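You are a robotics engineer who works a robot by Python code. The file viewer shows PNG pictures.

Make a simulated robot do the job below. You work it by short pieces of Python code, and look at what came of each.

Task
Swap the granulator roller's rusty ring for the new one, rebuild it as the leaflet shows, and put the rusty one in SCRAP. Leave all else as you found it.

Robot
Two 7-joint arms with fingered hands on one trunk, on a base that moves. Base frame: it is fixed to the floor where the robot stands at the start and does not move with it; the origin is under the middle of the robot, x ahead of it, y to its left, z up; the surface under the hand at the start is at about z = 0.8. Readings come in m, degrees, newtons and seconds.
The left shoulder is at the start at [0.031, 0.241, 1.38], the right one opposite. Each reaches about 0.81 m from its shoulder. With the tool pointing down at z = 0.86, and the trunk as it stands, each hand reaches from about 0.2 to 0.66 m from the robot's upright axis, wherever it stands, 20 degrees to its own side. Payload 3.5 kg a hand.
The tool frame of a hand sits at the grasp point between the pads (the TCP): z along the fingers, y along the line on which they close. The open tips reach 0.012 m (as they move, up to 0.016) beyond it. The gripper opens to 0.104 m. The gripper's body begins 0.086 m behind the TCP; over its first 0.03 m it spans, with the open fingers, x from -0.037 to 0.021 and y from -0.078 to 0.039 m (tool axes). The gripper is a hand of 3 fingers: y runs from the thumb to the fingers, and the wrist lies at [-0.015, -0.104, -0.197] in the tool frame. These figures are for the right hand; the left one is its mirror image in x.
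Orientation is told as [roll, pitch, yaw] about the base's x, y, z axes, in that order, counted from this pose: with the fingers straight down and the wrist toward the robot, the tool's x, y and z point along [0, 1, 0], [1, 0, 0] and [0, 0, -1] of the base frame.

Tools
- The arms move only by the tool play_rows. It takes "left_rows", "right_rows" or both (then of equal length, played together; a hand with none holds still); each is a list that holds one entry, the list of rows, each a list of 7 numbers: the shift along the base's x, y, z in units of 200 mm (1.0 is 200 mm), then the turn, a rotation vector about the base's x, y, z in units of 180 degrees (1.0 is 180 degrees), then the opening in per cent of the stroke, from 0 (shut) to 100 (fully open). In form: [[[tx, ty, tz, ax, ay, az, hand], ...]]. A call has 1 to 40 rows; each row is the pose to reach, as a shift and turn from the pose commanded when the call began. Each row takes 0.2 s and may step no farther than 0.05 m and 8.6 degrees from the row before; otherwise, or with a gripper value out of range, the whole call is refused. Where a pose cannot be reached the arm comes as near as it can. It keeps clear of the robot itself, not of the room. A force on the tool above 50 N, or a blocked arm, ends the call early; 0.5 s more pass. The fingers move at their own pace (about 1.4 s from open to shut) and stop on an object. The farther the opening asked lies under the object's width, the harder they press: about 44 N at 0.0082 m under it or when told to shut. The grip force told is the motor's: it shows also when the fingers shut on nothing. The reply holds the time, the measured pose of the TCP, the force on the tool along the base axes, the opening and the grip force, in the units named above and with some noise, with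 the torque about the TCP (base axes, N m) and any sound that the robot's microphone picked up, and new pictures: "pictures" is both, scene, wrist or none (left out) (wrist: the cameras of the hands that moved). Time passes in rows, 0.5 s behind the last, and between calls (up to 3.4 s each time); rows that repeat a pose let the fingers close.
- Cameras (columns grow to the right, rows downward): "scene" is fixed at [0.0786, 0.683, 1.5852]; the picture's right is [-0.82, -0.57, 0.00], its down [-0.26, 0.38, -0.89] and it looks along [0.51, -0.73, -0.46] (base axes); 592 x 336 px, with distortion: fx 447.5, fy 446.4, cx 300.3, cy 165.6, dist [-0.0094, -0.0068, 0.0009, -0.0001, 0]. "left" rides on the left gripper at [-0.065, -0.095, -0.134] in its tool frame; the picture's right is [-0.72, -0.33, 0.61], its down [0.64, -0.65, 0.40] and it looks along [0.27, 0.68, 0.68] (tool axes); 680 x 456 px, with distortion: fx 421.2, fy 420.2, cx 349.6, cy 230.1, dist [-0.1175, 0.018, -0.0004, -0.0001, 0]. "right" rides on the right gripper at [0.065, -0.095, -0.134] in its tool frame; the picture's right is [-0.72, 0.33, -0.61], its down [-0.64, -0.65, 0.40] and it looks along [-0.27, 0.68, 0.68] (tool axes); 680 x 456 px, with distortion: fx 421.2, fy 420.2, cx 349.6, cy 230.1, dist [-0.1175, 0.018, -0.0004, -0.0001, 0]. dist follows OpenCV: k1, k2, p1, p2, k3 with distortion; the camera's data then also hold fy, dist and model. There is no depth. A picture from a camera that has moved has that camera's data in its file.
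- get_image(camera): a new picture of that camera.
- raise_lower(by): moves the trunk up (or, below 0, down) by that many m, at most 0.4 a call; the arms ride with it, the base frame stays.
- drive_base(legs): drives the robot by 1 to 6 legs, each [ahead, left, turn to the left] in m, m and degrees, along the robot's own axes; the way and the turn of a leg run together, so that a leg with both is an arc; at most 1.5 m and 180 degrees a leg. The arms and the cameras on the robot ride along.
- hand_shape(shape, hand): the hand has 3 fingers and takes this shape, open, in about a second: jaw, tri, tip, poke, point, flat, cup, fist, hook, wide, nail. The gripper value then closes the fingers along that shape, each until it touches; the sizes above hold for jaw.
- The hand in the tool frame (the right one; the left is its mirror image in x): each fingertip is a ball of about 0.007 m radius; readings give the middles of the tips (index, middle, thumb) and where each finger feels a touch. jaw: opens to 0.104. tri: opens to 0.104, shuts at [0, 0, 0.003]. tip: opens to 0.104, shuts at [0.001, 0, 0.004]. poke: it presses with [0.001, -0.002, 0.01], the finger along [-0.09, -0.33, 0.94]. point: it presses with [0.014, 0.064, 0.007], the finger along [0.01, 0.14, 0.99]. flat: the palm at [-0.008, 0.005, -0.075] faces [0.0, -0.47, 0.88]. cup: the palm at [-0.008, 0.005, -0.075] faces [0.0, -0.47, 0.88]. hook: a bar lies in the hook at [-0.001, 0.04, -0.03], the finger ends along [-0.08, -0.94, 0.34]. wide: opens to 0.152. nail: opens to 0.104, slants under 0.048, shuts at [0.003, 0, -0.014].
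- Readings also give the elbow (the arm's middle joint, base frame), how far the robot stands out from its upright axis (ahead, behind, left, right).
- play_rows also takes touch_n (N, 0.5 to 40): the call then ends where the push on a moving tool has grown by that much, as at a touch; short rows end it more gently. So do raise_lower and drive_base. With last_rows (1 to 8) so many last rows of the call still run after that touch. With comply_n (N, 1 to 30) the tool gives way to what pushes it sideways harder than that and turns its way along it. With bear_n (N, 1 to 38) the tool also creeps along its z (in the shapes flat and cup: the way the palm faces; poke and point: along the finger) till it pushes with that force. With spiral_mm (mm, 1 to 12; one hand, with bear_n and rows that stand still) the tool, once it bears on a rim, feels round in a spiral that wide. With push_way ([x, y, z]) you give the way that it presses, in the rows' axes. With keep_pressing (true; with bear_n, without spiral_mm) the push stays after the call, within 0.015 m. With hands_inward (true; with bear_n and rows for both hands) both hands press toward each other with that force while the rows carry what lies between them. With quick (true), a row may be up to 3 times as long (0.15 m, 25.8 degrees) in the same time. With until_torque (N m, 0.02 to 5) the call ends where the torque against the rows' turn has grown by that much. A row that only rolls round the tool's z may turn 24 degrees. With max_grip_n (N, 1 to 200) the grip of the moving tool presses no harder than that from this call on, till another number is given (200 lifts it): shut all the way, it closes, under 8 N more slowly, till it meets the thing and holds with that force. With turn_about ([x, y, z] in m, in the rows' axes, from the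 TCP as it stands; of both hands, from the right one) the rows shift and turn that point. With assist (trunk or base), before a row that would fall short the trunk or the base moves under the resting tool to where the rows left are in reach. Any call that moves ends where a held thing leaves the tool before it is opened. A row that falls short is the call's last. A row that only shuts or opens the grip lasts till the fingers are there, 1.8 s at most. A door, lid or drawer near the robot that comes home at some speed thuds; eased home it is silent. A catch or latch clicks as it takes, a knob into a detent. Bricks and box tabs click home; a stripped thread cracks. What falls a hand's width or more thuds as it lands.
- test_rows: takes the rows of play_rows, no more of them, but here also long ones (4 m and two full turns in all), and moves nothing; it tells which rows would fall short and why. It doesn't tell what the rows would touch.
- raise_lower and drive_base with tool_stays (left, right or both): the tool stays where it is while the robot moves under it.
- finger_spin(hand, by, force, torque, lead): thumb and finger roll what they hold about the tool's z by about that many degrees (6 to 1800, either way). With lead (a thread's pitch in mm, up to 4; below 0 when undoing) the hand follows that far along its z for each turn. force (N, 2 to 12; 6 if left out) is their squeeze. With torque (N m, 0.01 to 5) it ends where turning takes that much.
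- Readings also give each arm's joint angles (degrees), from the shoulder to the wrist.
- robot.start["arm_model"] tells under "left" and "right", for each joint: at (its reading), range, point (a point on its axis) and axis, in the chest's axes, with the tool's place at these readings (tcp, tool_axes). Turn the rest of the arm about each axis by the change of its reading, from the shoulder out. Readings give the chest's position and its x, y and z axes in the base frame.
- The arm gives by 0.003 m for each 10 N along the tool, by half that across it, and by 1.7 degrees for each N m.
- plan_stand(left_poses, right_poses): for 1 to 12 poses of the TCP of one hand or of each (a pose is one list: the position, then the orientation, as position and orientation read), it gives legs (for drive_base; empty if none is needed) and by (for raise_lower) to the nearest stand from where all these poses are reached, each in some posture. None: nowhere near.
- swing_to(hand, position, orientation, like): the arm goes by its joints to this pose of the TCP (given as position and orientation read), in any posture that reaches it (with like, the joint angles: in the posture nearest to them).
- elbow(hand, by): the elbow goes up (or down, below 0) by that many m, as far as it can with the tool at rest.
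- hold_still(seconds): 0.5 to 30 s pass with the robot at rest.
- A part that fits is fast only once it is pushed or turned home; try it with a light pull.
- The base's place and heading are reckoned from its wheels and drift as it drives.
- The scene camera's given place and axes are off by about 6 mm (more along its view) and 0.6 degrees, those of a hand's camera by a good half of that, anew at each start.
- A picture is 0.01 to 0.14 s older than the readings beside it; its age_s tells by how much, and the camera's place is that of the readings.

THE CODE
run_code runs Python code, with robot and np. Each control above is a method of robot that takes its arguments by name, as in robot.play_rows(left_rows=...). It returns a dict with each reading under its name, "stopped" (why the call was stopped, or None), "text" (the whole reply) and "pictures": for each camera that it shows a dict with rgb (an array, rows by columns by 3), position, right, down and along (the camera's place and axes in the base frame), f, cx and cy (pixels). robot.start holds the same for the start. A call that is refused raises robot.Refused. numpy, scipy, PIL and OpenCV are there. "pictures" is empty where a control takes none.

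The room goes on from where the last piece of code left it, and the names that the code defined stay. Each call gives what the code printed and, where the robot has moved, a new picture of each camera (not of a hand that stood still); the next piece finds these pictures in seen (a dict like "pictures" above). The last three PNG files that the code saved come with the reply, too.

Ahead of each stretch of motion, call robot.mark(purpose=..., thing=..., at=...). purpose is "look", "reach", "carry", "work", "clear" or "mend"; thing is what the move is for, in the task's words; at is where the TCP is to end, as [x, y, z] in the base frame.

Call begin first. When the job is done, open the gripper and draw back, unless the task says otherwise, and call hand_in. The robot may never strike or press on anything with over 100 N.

Request:
begin()

```text
The code runs in /workdir/runs/start0.
time: 0.0
left_position: [0.4033, 0.0649, 1.134]
left_orientation: [0.0, -0.1, 0.1]
left_wrist_force: [0.3, 0.0, -0.3]
left_wrist_torque: [0.03, 0.04, -0.01]
left_gripper_width: 0.1038
left_finger_force: 0.0
left_shape: jaw
left_fingertips: [[-0.0061, 0.058, 0.0037], [0.0119, 0.0598, 0.0038], [0.0004, -0.0593, 0.0014]]
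left_joint angles: [23.1, -7.6, -31.2, 125.4, -15.9, -114.8, 22.1]
left_elbow: [0.161, 0.1867, 1.1125]
right_position: [0.4574, -0.3354, 1.1471]
right_orientation: [0.0, 0.0, 0.1]
right_wrist_force: [0.8, -0.8, -1.2]
right_wrist_torque: [-0.01, 0.0, 0.01]
right_gripper_width: 0.1038
right_finger_force: 0.1
right_shape: jaw
right_fingertips: [[0.0063, 0.0582, 0.0026], [-0.0106, 0.0585, 0.0044], [-0.0004, -0.0587, 0.0021]]
right_joint angles: [26.5, 52.9, -13.4, 119.6, 45.1, -87.4, 31.1]
right_elbow: [0.1374, -0.4766, 1.2215]
trunk travel left (down, up): [-0.475, 0.279]
robot x, y, heading: [0.0034, -0.0029, -0.3]
stands out: [0.533, 0.24, 0.3, 0.555]
chest position: [0.0101, -0.001, 1.3807]
chest axes: [[0.9995, 0.0, -0.0302], [0.0, 1.0, 0.0], [0.0302, 0.0, 0.9995]]
at 0 s; pictures: scene, right, left
```

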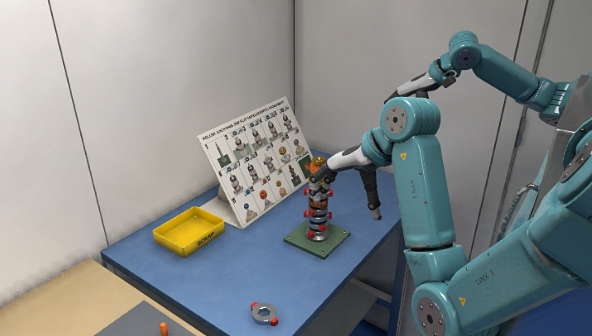

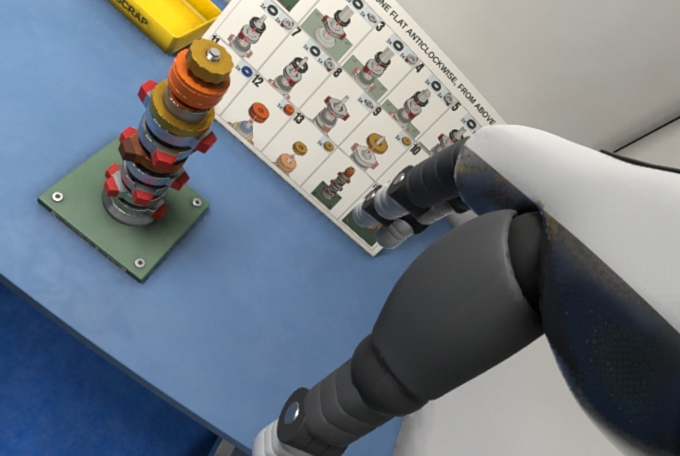

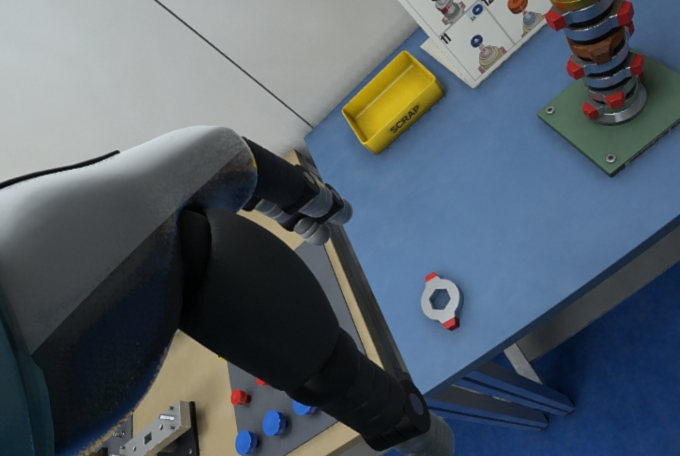

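```python
from PIL import Image
import cv2, json
st=robot.start
print(st.keys())
P=st['pictures']
for k,p in P.items():
    print(k,{a:(b if a!='rgb' else b.shape) for a,b in p.items()})
print(st['arm_model'])
def save(img,name,box=None,s=1):
    im=Image.fromarray(img)
    if box: im=im.crop(box)
    im=im.resize((int(im.width*s),int(im.height*s)),Image.LANCZOS)
    im.save(name)
save(P['scene']['rgb'],'a.png',(180,85,370,265),6)
save(P['right']['rgb'],'b.png',(200,0,520,270),4)
save(P['right']['rgb'],'c.png',(30,20,260,290),4)
```

```text
dict_keys(['stopped', 'text', 'time', 'left_position', 'left_orientation', 'left_wrist_force', 'left_wrist_torque', 'left_gripper_width', 'left_finger_force', 'left_shape', 'left_fingertips', 'left_joint angles', 'left_elbow', 'right_position', 'right_orientation', 'right_wrist_force', 'right_wrist_torque', 'right_gripper_width', 'right_finger_force', 'right_shape', 'right_fingertips', 'right_joint angles', 'right_elbow', 'trunk travel left (down, up)', 'robot x, y, heading', 'stands out', 'chest position', 'chest axes', 'pictures', 'arm_model'])
scene {'position': array([0.0786, 0.683 , 1.5852]), 'right': array([-0.8215, -0.5702,  0.    ]), 'down': array([-0.2634,  0.3795, -0.8869]), 'along': array([ 0.5057, -0.7286, -0.462 ]), 'f': 447.5, 'cx': 300.3, 'cy': 165.6, 'fy': 446.4, 'dist': array([-0.0094, -0.0068,  0.0009, -0.0001,  0.    ]), 'model': 'radial', 'age_s': 0.1, 'rgb': (336, 592, 3)}
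right {'position': array([ 0.3623, -0.2712,  1.282 ]), 'right': array([ 0.3271, -0.7182,  0.6142]), 'down': array([-0.6517, -0.6421, -0.4038]), 'along': array([ 0.6844, -0.2682, -0.678 ]), 'f': 421.2, 'cx': 349.6, 'cy': 230.1, 'fy': 420.2, 'dist': array([-1.175e-01,  1.800e-02, -4.000e-04, -1.000e-04,  0.000e+00]), 'model': 'radial', 'age_s': 0.095, 'rgb': (456, 680, 3)}
left {'position': array([ 0.3089, -0.0018,  1.2686]), 'right': array([-0.3264, -0.7199, -0.6124]), 'down': array([-0.6533,  0.6401, -0.4043]), 'along': array([ 0.6831,  0.2682, -0.6793]), 'f': 421.2, 'cx': 349.6, 'cy': 230.1, 'fy': 420.2, 'dist': array([-1.175e-01,  1.800e-02, -4.000e-04, -1.000e-04,  0.000e+00]), 'model': 'radial', 'age_s': 0.103, 'rgb': (456, 680, 3)}
{'left': {'at': [23.12, -7.56, -31.16, 125.42, -15.85, -114.8, 22.1], 'range': [[-66.0, 170.0], [-23.0, 147.0], [-147.0, 147.0], [2.0, 144.0], [-164.0, 164.0], [-115.0, 115.0], [-172.0, 172.0]], 'point': [[0.02, 0.1735, 0.0], [0.02, 0.2405, 0.0], [0.0552, 0.2286, -0.0825], [0.1592, 0.1861, -0.2635], [0.2161, 0.144, -0.2022], [0.2907, 0.0793, -0.0407], [0.3251, 0.0794, -0.0836]], 'axis': [[0.0, -1.0, 0.0], [0.9197, 0.0, 0.3927], [-0.3893, 0.1316, 0.9117], [-0.52, -0.8483, -0.0996], [-0.394, 0.3417, -0.8532], [-0.2932, -0.9265, -0.2357], [-0.6255, -0.0005, 0.7802]], 'slides': [False, False, False, False, False, False, False], 'tcp': [0.401, 0.0644, -0.2347], 'tool_axes': [[-0.0004, 1.0, 0.0004], [0.9996, 0.0004, 0.03], [0.03, 0.0004, -0.9996]]}, 'right': {'at': [26.46, 52.86, -13.42, 119.64, 45.15, -87.42, 31.05], 'range': [[-66.0, 170.0], [-23.0, 147.0], [-147.0, 147.0], [2.0, 144.0], [-164.0, 164.0], [-115.0, 115.0], [-172.0, 172.0]], 'point': [[0.02, -0.1735, 0.0], [0.02, -0.2405, 0.0], [0.0443, -0.3126, -0.0489], [0.1285, -0.4769, -0.1553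], [0.2107, -0.4488, -0.1205], [0.3424, -0.3512, -0.0258], [0.3768, -0.3512, -0.0687]], 'axis': [[0.0, -1.0, 0.0], [-0.8953, 0.0, -0.4455], [0.269, -0.7971, -0.5406], [-0.1377, -0.5874, 0.7975], [0.6955, 0.516, 0.5001], [0.4029, -0.8563, 0.3233], [0.6257, -0.0001, -0.78]], 'slides': [False, False, False, False, False, False, False], 'tcp': [0.4528, -0.3361, -0.2198], 'tool_axes': [[-0.0006, 1.0, -0.0006], [0.9995, 0.0006, 0.0303], [0.0303, -0.0006, -0.9995]]}}
at 0 s; pictures: a.png, b.png, c.png
```

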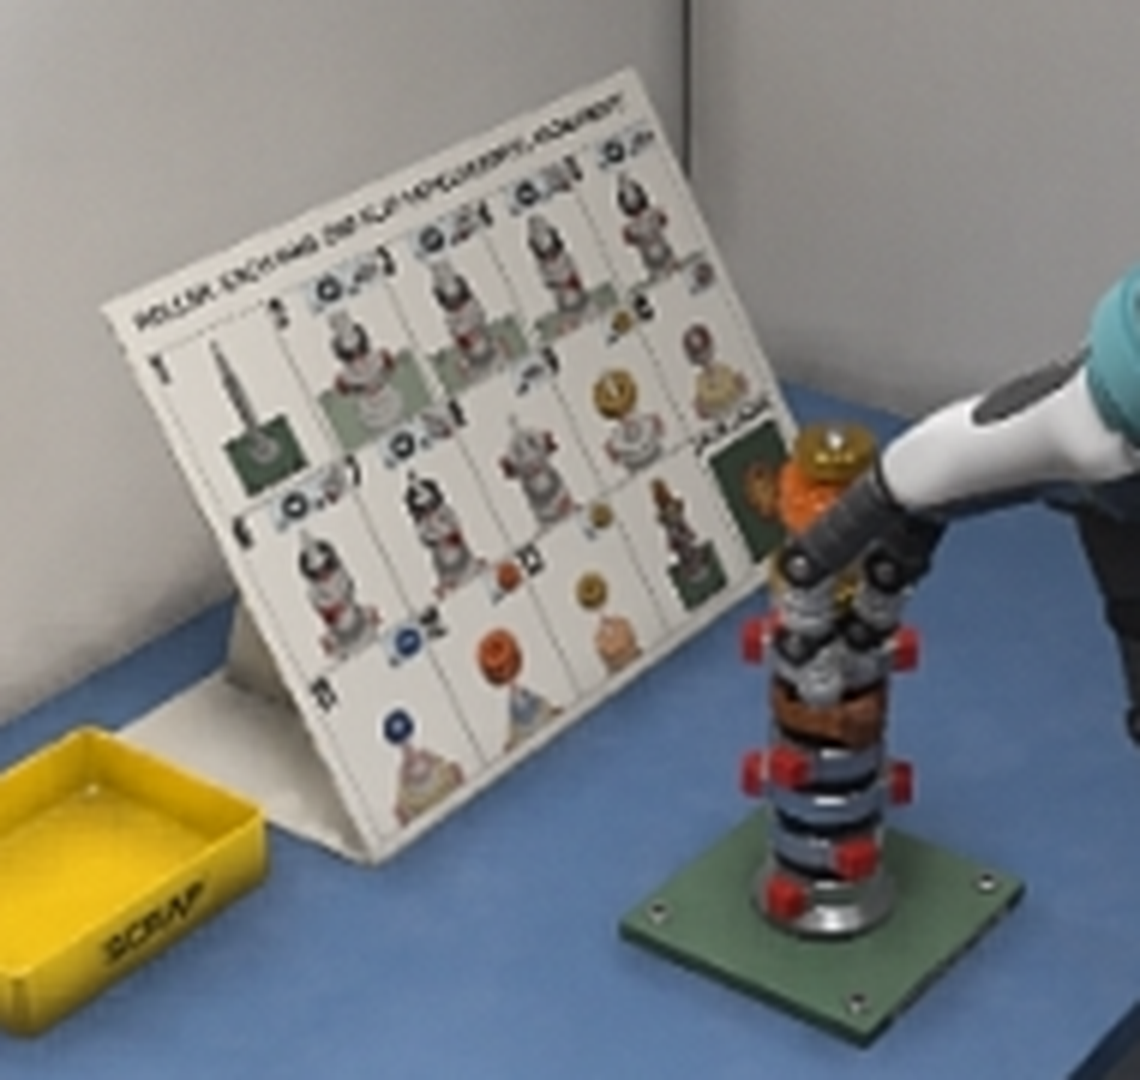

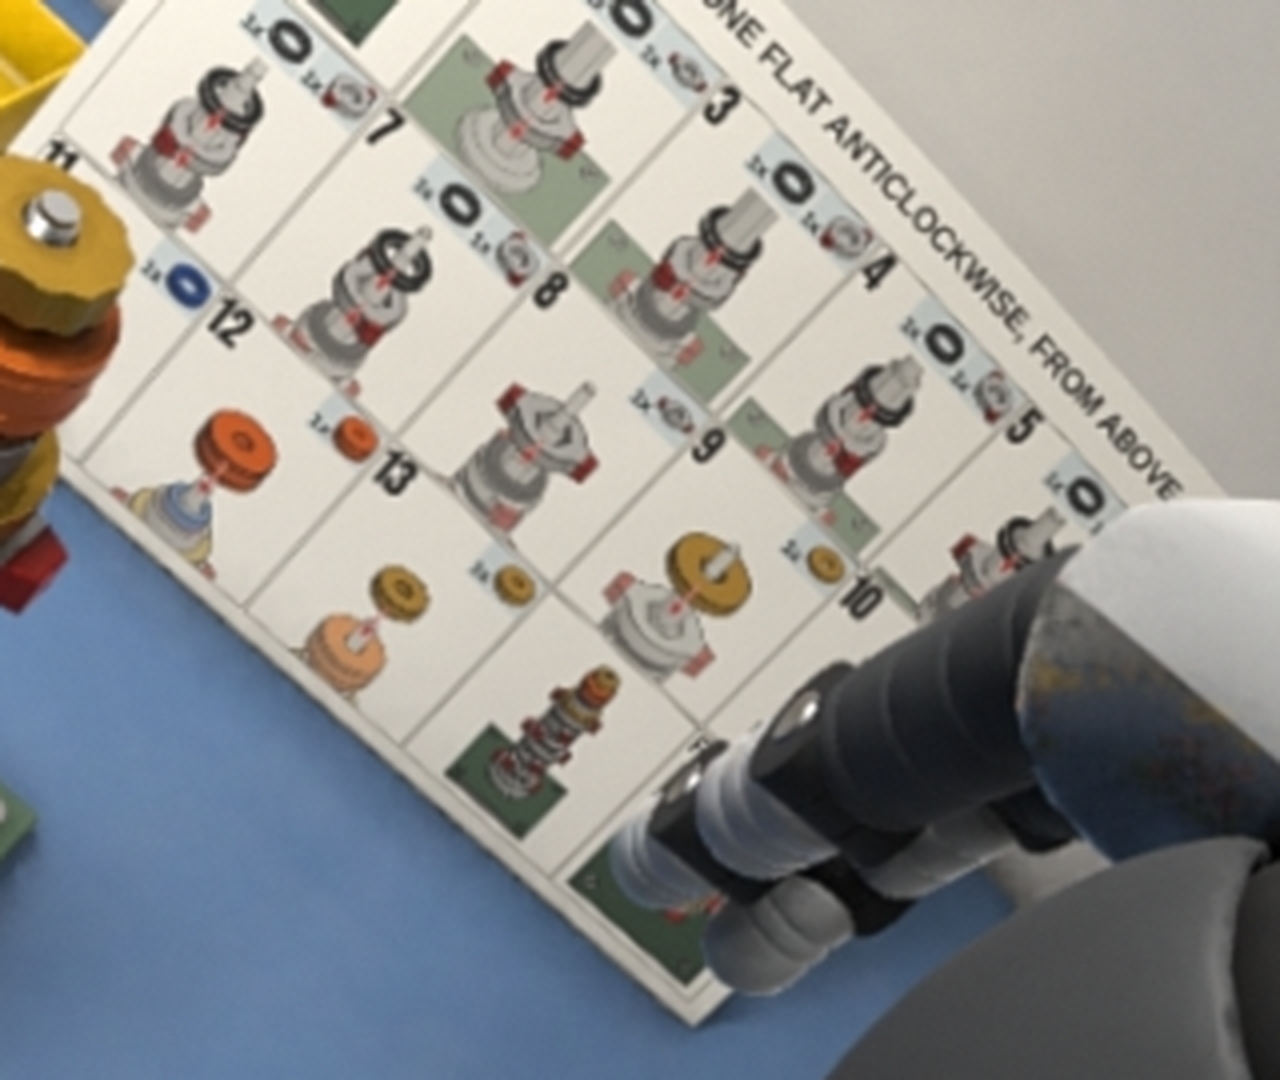

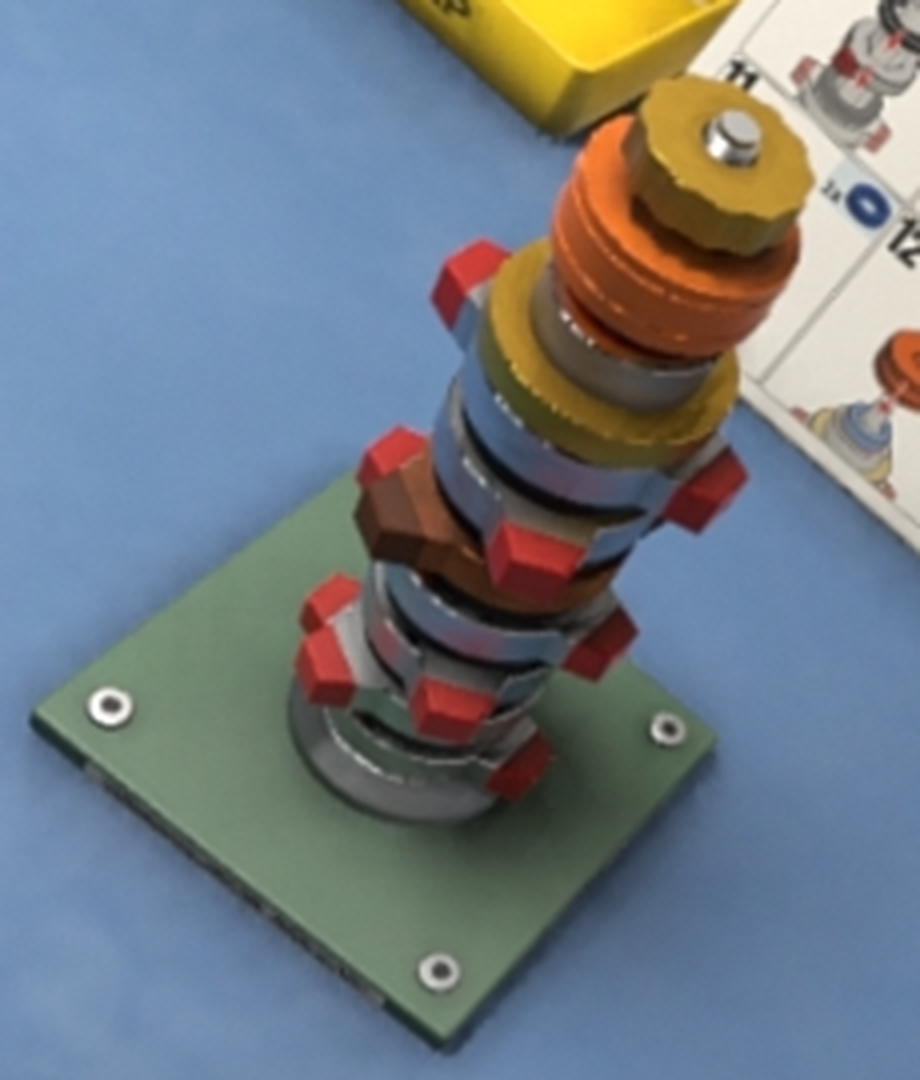

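```python
def grab(cam,n=1):
    out=None;acc=[]
    for i in range(n):
        r=robot.get_image(camera=cam)
        p=r['pictures'][cam] if 'pictures' in r else r
        acc.append(p['rgb'].astype(np.float32))
    p=dict(p); p['rgb']=np.clip(np.mean(acc,0),0,255).astype(np.uint8); p['all']=acc
    return p
r=robot.get_image(camera='scene'); print(r.keys(), r.get('text'))
S0=grab('scene',8);R0=grab('right',8);L0=grab('left',8)
print(r.get('time'))
save(S0['rgb'],'a.png',(180,85,370,265),6)
save(L0['rgb'],'b.png',(380,0,680,200),4)
save(L0['rgb'],'c.png',(390,250,490,350),8)
```

```text
dict_keys(['stopped', 'text', 'taken', 'pictures']) taken
None
at 0 s; pictures: a.png, b.png, c.png
```

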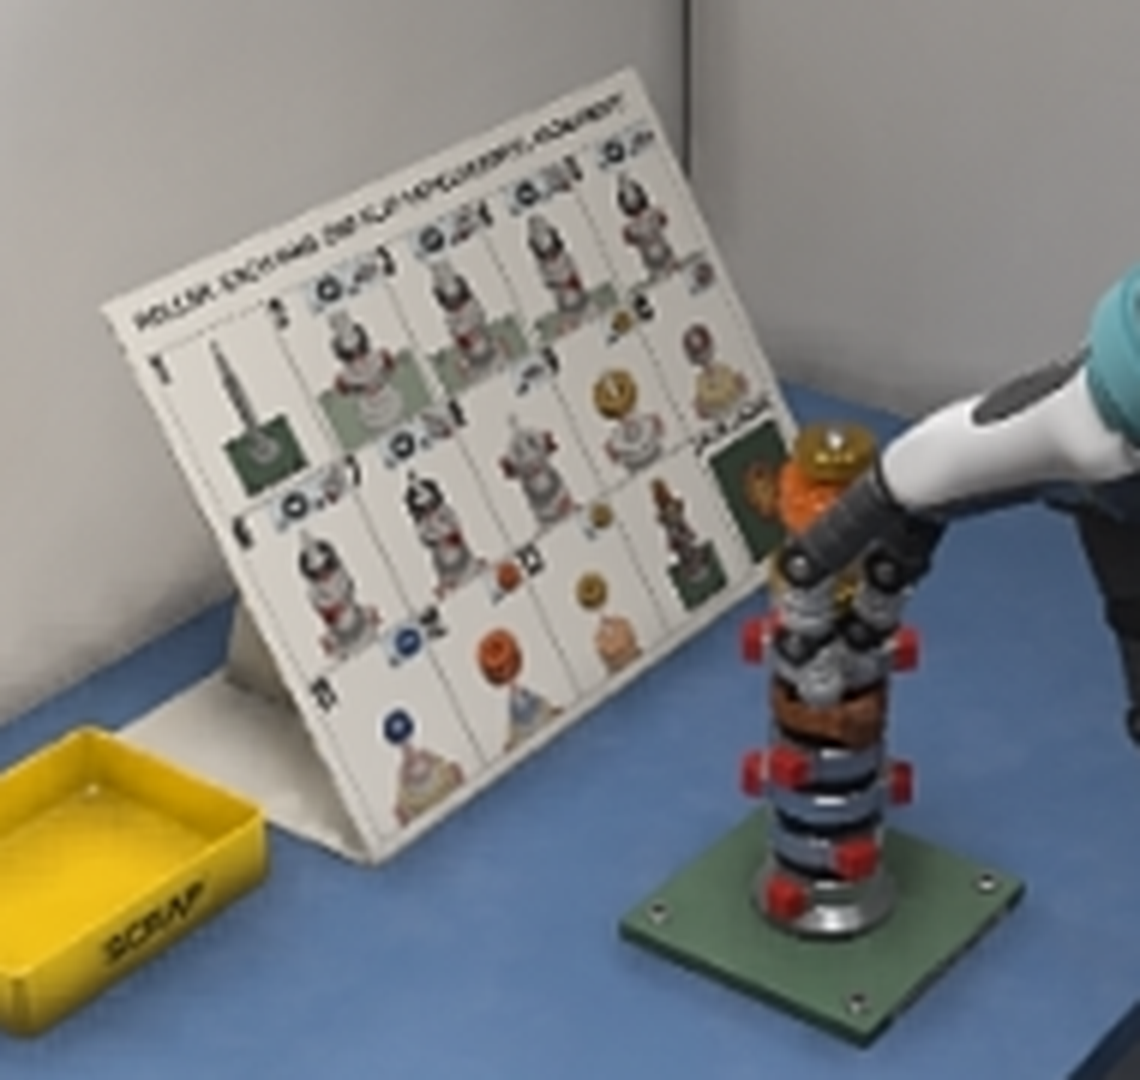

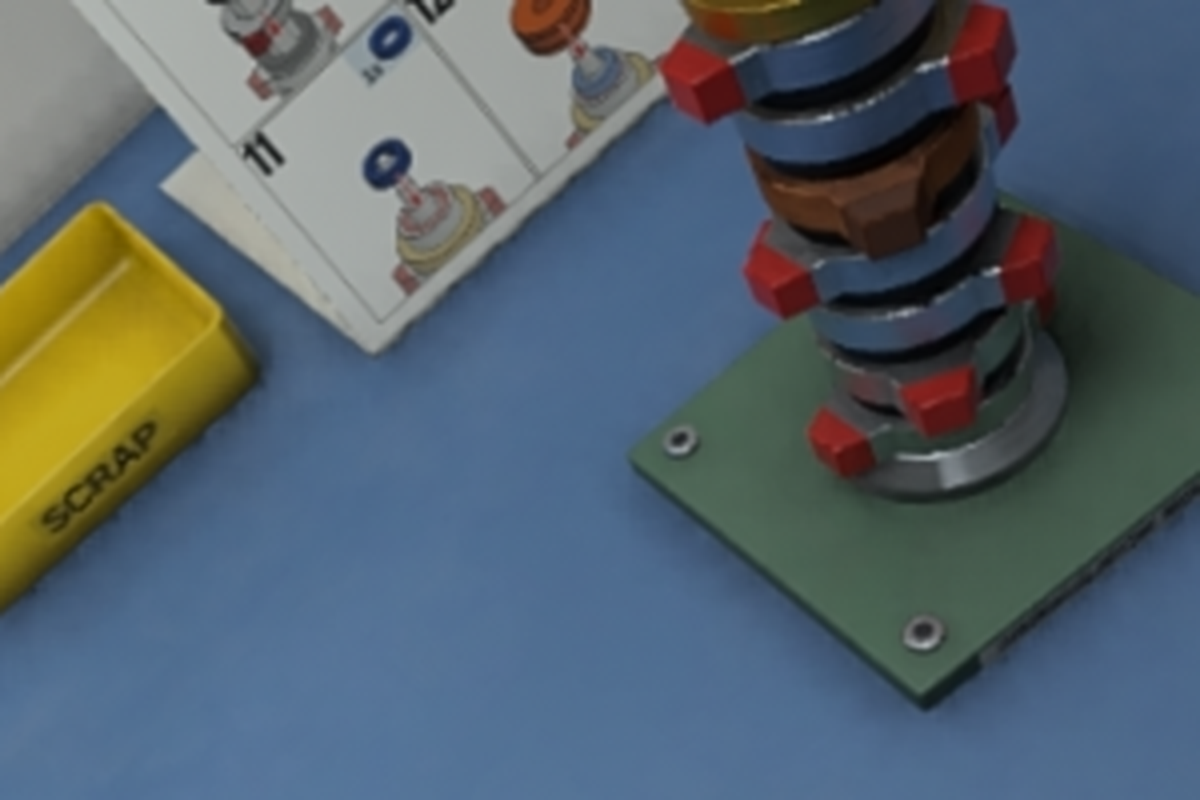

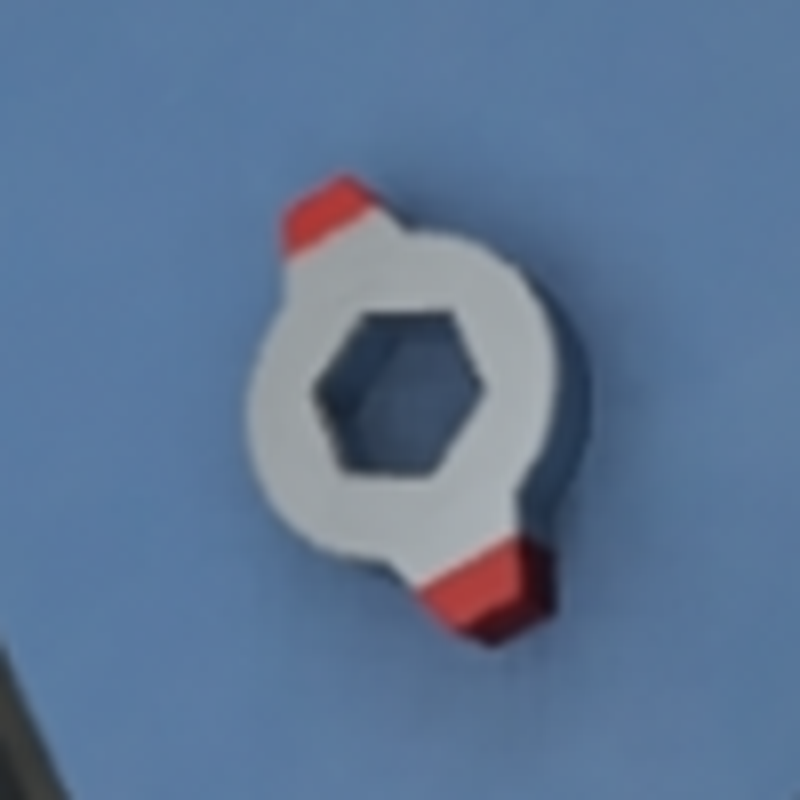

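```python
from scipy.spatial.transform import Rotation as Rot
from scipy.optimize import least_squares
np.set_printoptions(precision=4,suppress=True,linewidth=150)
def K(p): return np.array([[p['f'],0,p['cx']],[0,p.get('fy',p['f']),p['cy']],[0,0,1.]])
def Rc(p):
    M=np.array([p['right'],p['down'],p['along']],float)
    U,_,V=np.linalg.svd(M); return U@V
def ray(p,uv):
    x=cv2.undistortPointsIter(np.array([[uv]],np.float64),K(p),np.array(p['dist']),None,None,(cv2.TERM_CRITERIA_COUNT|cv2.TERM_CRITERIA_EPS,50,1e-9))[0,0]
    d=Rc(p).T@np.array([x[0],x[1],1.]); return np.array(p['position']),d/np.linalg.norm(d)
def proj(p,X):
    X=np.atleast_2d(np.array(X,float)); Xc=(X-p['position'])@Rc(p).T
    u,_=cv2.projectPoints(Xc,np.zeros(3),np.zeros(3),K(p),np.array(p['dist'])); return u[:,0]
def onz(p,uv,z):
    o,d=ray(p,uv); return o+d*(z-o[2])/d[2]
def tri(*obs):
    A=np.zeros((3,3));b=np.zeros(3)
    for p,uv in obs:
        o,d=ray(p,uv);M=np.eye(3)-np.outer(d,d);A+=M;b+=M@o
    X=np.linalg.solve(A,b)
    return X,[np.round(proj(p,X)[0]-uv,1) for p,uv in obs]
# bolts
def c(box,s,uv): return (box[0]+(uv[0]+.5)/s-.5, box[1]+(uv[1]+.5)/s-.5)
bS=(180,85);bR=(30,20);bL=(380,0)
print('bolt left-far?',tri((S0,c(bS,6,(657,909))),(L0,c(bL,4,(680,439)))))
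print('bolt near-left',tri((S0,c(bS,6,(857,1002))),(L0,c(bL,4,(923,631))),(R0,c(bR,4,(110,706)))))
print('bolt near-right',tri((S0,c(bS,6,(986,882))),(R0,c(bR,4,(438,971)))))
print('top',tri((S0,c(bS,6,(834,437))),(R0,c(bR,4,(735,128)))))
print('leaflet corner',tri((S0,c(bS,6,(372,862))),(L0,c(bL,4,(374,353)))))
print('ring',tri((S0,(264,312)),(L0,c((390,250),8,(398,392)))))
save(S0['rgb'],'a.png',(80,170,420,336),4)
save(R0['rgb'],'b.png',(90,30,250,240),6)
```

```text
bolt left-far? (array([ 0.6911, -0.1486,  0.8171]), [array([1. , 1.3]), array([-2.3, -2.7])])
bolt near-left (array([ 0.5724, -0.1399,  0.824 ]), [array([1.6, 0.5]), array([-3.5,  0.1]), array([ 2. , -0.4])])
bolt near-right (array([ 0.5709, -0.2482,  0.8261]), [array([0.7, 0.5]), array([ 1.2, -1.8])])
top (array([ 0.6277, -0.1935,  1.0681]), [array([0.6, 1. ]), array([ 2.7, -2.8])])
leaflet corner (array([ 0.8396, -0.1128,  0.8031]), [array([0.9, 1.7]), array([-2. , -2.9])])
ring (array([0.5738, 0.1121, 0.8136]), [array([0.8, 0.7]), array([-1.3, -1.4])])
at 0 s; pictures: a.png, b.png
```

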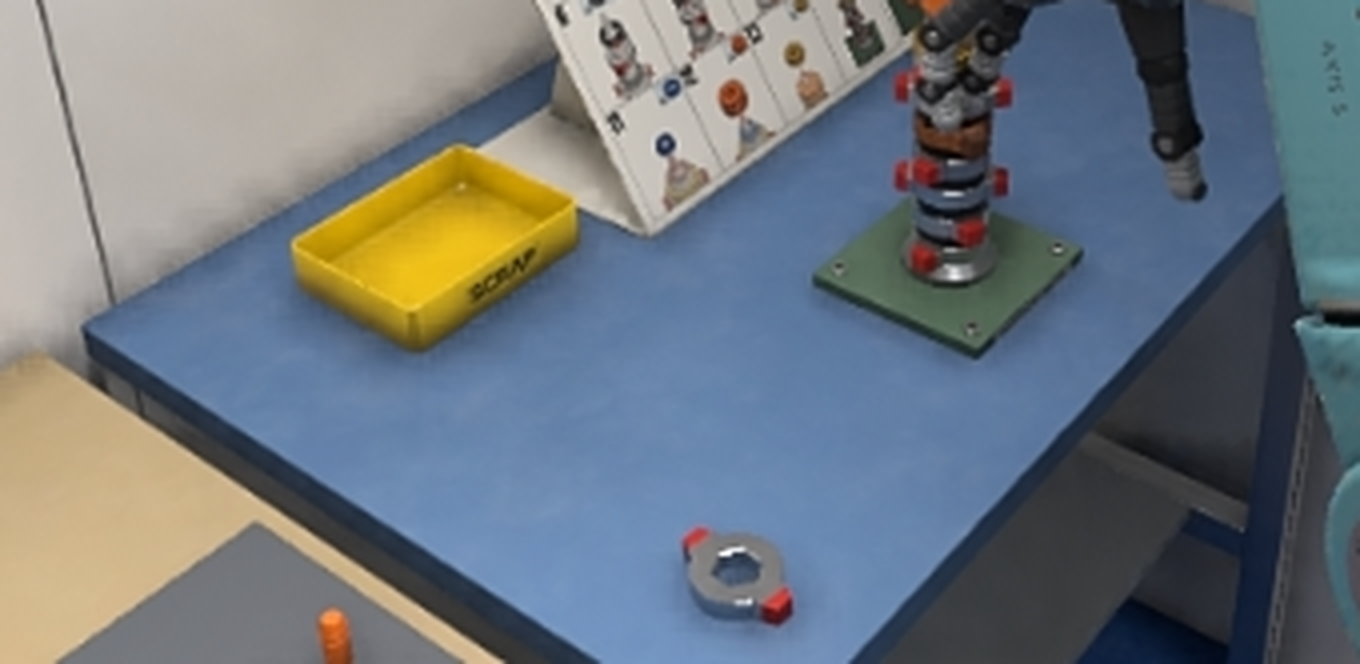

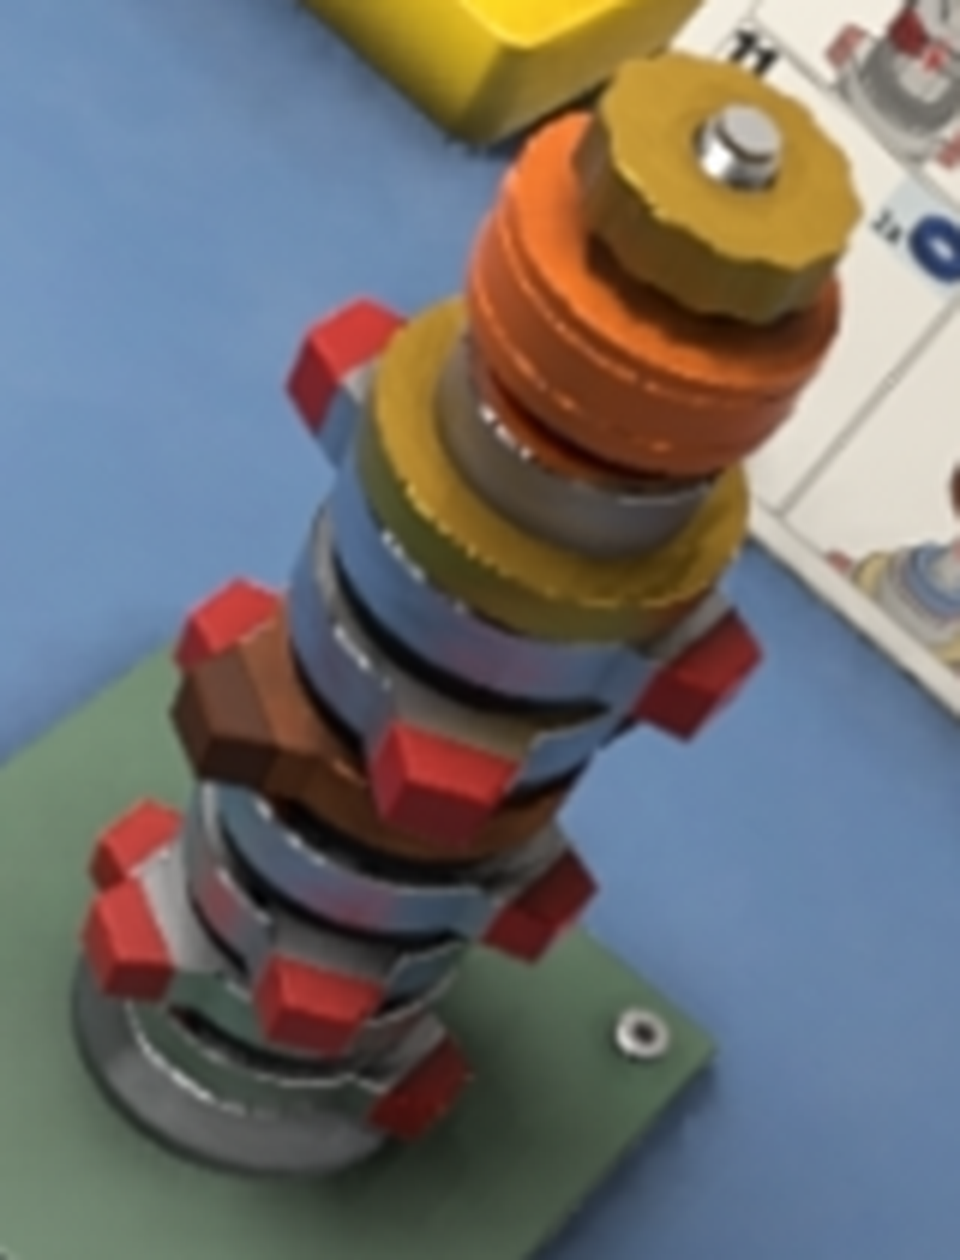

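```python
def ortho(p,z,x0,x1,y0,y1,res,grid=None):
    # picture: up = +x, left = +y
    xs=np.arange(x1,x0,-res);ys=np.arange(y1,y0,-res)
    X,Y=np.meshgrid(xs,ys,indexing='ij')
    Pn=np.stack([X.ravel(),Y.ravel(),np.full(X.size,z)],1)
    Xc=(Pn-p['position'])@Rc(p).T
    a=Xc[:,0]/Xc[:,2];b=Xc[:,1]/Xc[:,2];r2=a*a+b*b
    k1,k2,p1,p2,k3=p['dist']
    f=1+k1*r2+k2*r2*r2
    u=p['f']*(a*f+2*p1*a*b+p2*(r2+2*a*a))+p['cx'];v=p['fy']*(b*f+p1*(r2+2*b*b)+2*p2*a*b)+p['cy']
    bad=(Xc[:,2]<0.01)|(r2>1.8);u[bad]=-9;v[bad]=-9
    im=cv2.remap(p['rgb'],u.reshape(X.shape).astype(np.float32),v.reshape(X.shape).astype(np.float32),cv2.INTER_CUBIC)
    if grid:
        for x in np.arange(np.ceil(x0/grid)*grid,x1,grid):
            r=int(round((x1-x)/res));cv2.line(im,(0,r),(12,r),(255,255,0),1);cv2.putText(im,'%.3f'%x,(14,r+4),0,0.4,(255,255,0),1)
            for y in np.arange(np.ceil(y0/grid)*grid,y1,grid):
                cc=int(round((y1-y)/res));cv2.drawMarker(im,(cc,r),(255,255,0),cv2.MARKER_CROSS,5,1)
        for y in np.arange(np.ceil(y0/grid)*grid,y1,grid):
            cc=int(round((y1-y)/res));cv2.putText(im,'%.3f'%y,(cc-20,12),0,0.4,(255,255,0),1)
    return im
Image.fromarray(ortho(S0,0.80,0.2,1.1,-0.8,0.6,0.0012,0.1)).save('a.png')
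Image.fromarray(ortho(L0,0.80,0.2,1.1,-0.8,0.6,0.0012,0.1)).save('b.png')
Image.fromarray(ortho(R0,0.80,0.2,1.1,-0.8,0.6,0.0012,0.1)).save('c.png')
```

```text
at 0 s; pictures: a.png, b.png, c.png
```

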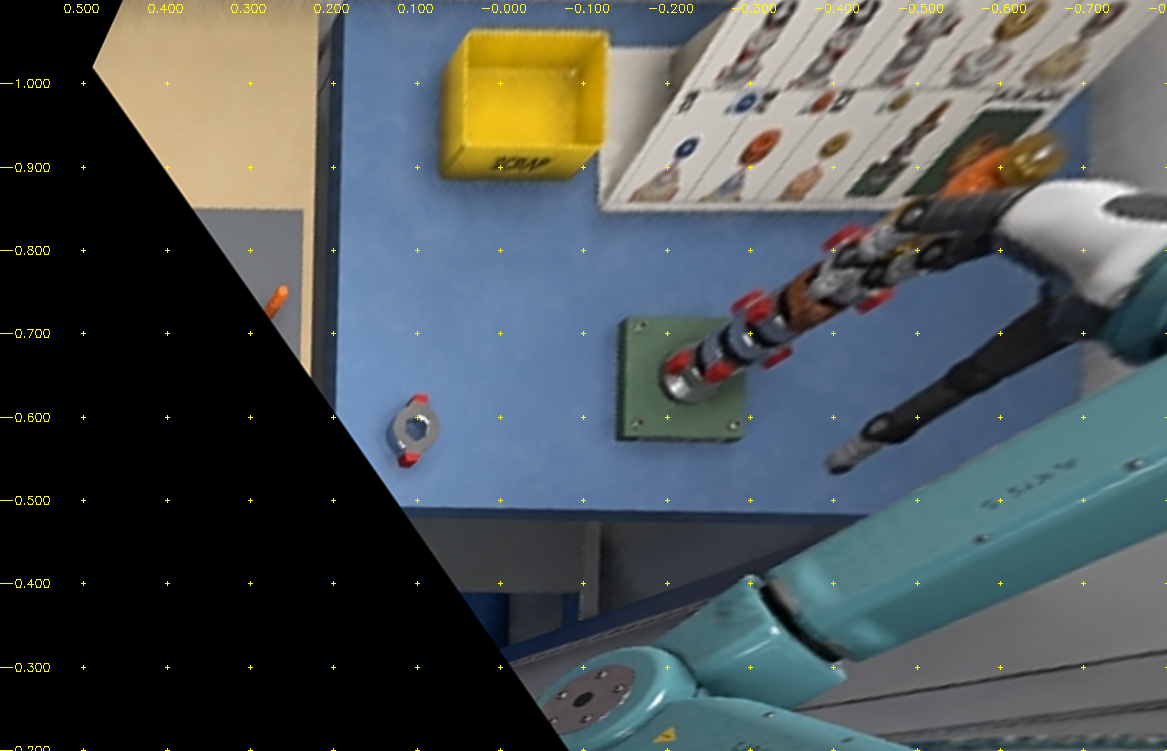

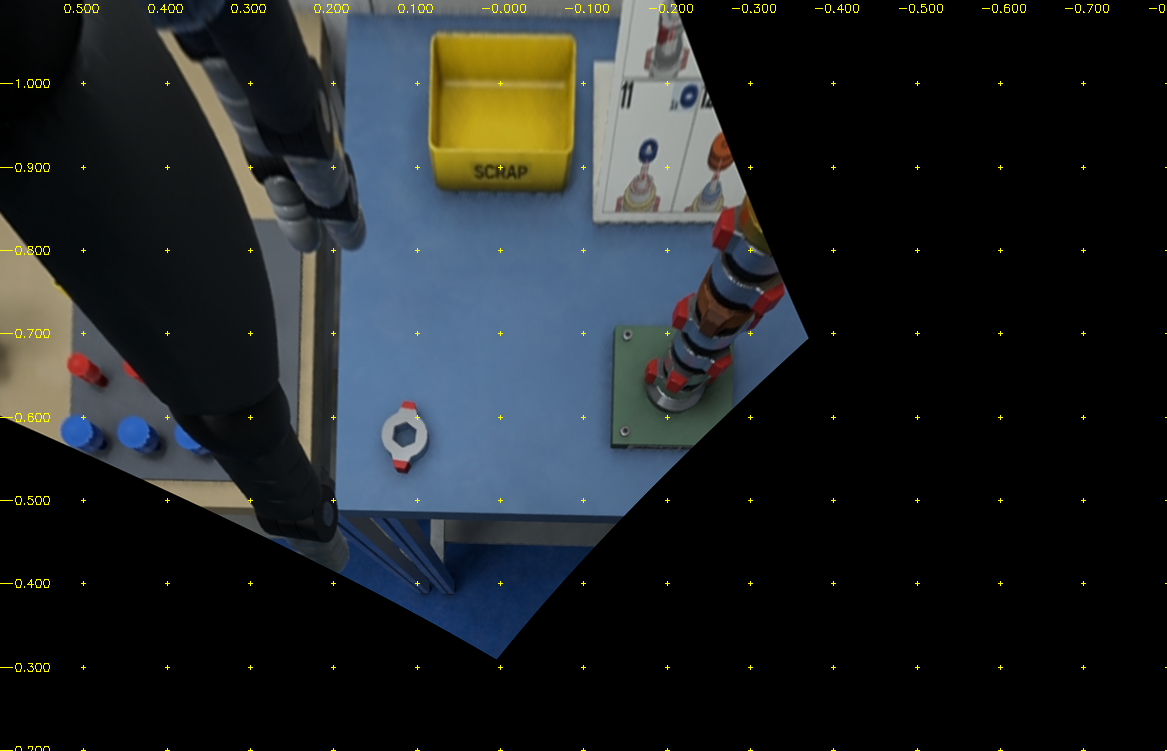

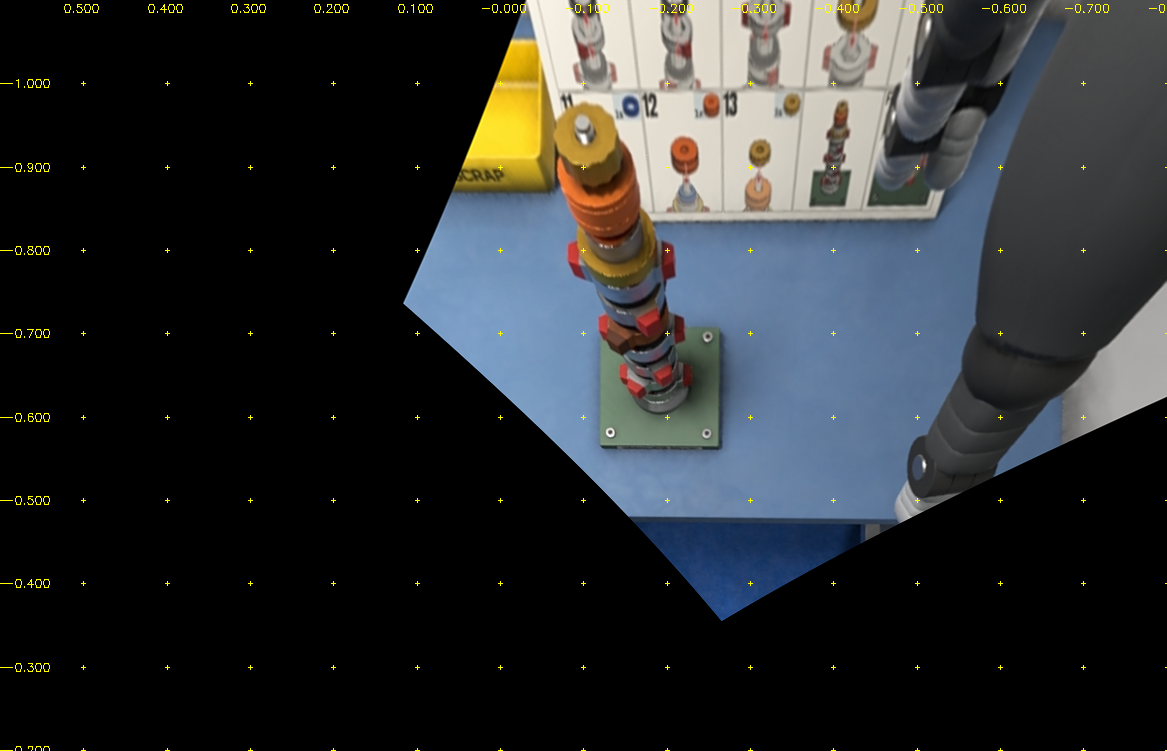

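```python
# wall corner
for xw in (1.09,1.12,1.15):
    o,d=ray(S0,(294,60)); print(xw,o+d*(xw-o[0])/d[0])
R0T=np.array([[0,1,0],[1,0,0],[0,0,-1.]]).T
def Rtool(rpy): return Rot.from_euler('xyz',rpy,degrees=True).as_matrix()@R0T
print(robot.plan_stand(right_poses=[[0.628,-0.193,1.10,0,0,0],[0.628,-0.193,1.12,35,0,-30],[0.628,-0.193,0.93,35,0,-60],[0.56,-0.36,0.81,35,0,-30],[0.74,-0.36,0.81,35,0,-30],[0.56,-0.5,0.81,35,0,-30],[0.74,-0.5,0.81,35,0,-30]])['text'])
print(robot.plan_stand(right_poses=[[0.628,-0.193,1.10,0,0,0],[0.628,-0.193,1.12,35,0,-80],[0.628,-0.193,0.93,35,0,-80],[0.56,-0.36,0.81,35,0,-30],[0.74,-0.36,0.81,35,0,-30],[0.574,0.112,0.81,35,0,-56]])['text'])
print(robot.plan_stand(right_poses=[[0.628,-0.193,1.10,0,0,0],[0.56,-0.36,0.81,35,0,-30],[0.74,-0.36,0.81,35,0,-30]],left_poses=[[0.628,-0.193,1.12,-35,0,45],[0.628,-0.193,0.93,-35,0,45],[0.574,0.112,0.81,-35,0,69]])['text'])
print(robot.plan_stand(left_poses=[[0.92,0.0,0.83,-35,0,60],[0.92,0.0,0.88,-35,0,60]])['text'])
print(robot.plan_stand(right_poses=[[0.92,0.0,0.83,35,0,-40],[0.92,0.0,0.88,35,0,-40]])['text'])
def rect_plane(p,O,ex,ey,w,h,res):
    a=np.arange(0,w,res);b=np.arange(0,h,res);A,B=np.meshgrid(a,b)
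    Pn=O+A.reshape(-1,1)*ex+B.reshape(-1,1)*ey
    uv=proj(p,Pn).astype(np.float32)
    return cv2.remap(p['rgb'],uv[:,0].reshape(A.shape),uv[:,1].reshape(A.shape),cv2.INTER_CUBIC)
def side(p,ax,z0,z1,res=0.00025,w=0.06):
    v=np.array([ax[0]-p['position'][0],ax[1]-p['position'][1],0]);v/=np.linalg.norm(v)
    ex=np.array([v[1],-v[0],0])
    im=rect_plane(p,np.array([ax[0],ax[1],z1])-w*ex,ex,np.array([0,0,-1.]),2*w,z1-z0,res)
    for z in np.arange(np.ceil(z0*100)/100,z1,0.01):
        r=int(round((z1-z)/res));cv2.line(im,(0,r),(20,r),(255,255,0),1);cv2.putText(im,'%.2f'%z,(22,r+4),0,0.4,(255,255,0),1)
    for k in range(-5,6):
        cc=int(round((w+k*0.01)/res));cv2.line(im,(cc,0),(cc,10),(255,255,0),1)
    return im
ax=(0.629,-0.193)
Image.fromarray(np.hstack([side(p,ax,0.79,1.09) for p in (S0,L0,R0)])).save('a.png')
```

```text
1.09 [ 1.09   -0.7311  1.1456]
1.12 [ 1.12   -0.773   1.1326]
1.15 [ 1.15   -0.815   1.1196]
legs: [[0.075, -0.15, 0.0]]
by: -0.3
legs: [[0.075, 0.0, 0.0]]
by: -0.4
legs: [[0.15, -0.075, 0.0]]
by: -0.2
legs: [[0.225, -0.15, 0.0]]
by: -0.3
legs: [[0.225, 0.075, 0.0]]
by: -0.3
at 0 s; pictures: scene, a.png
```

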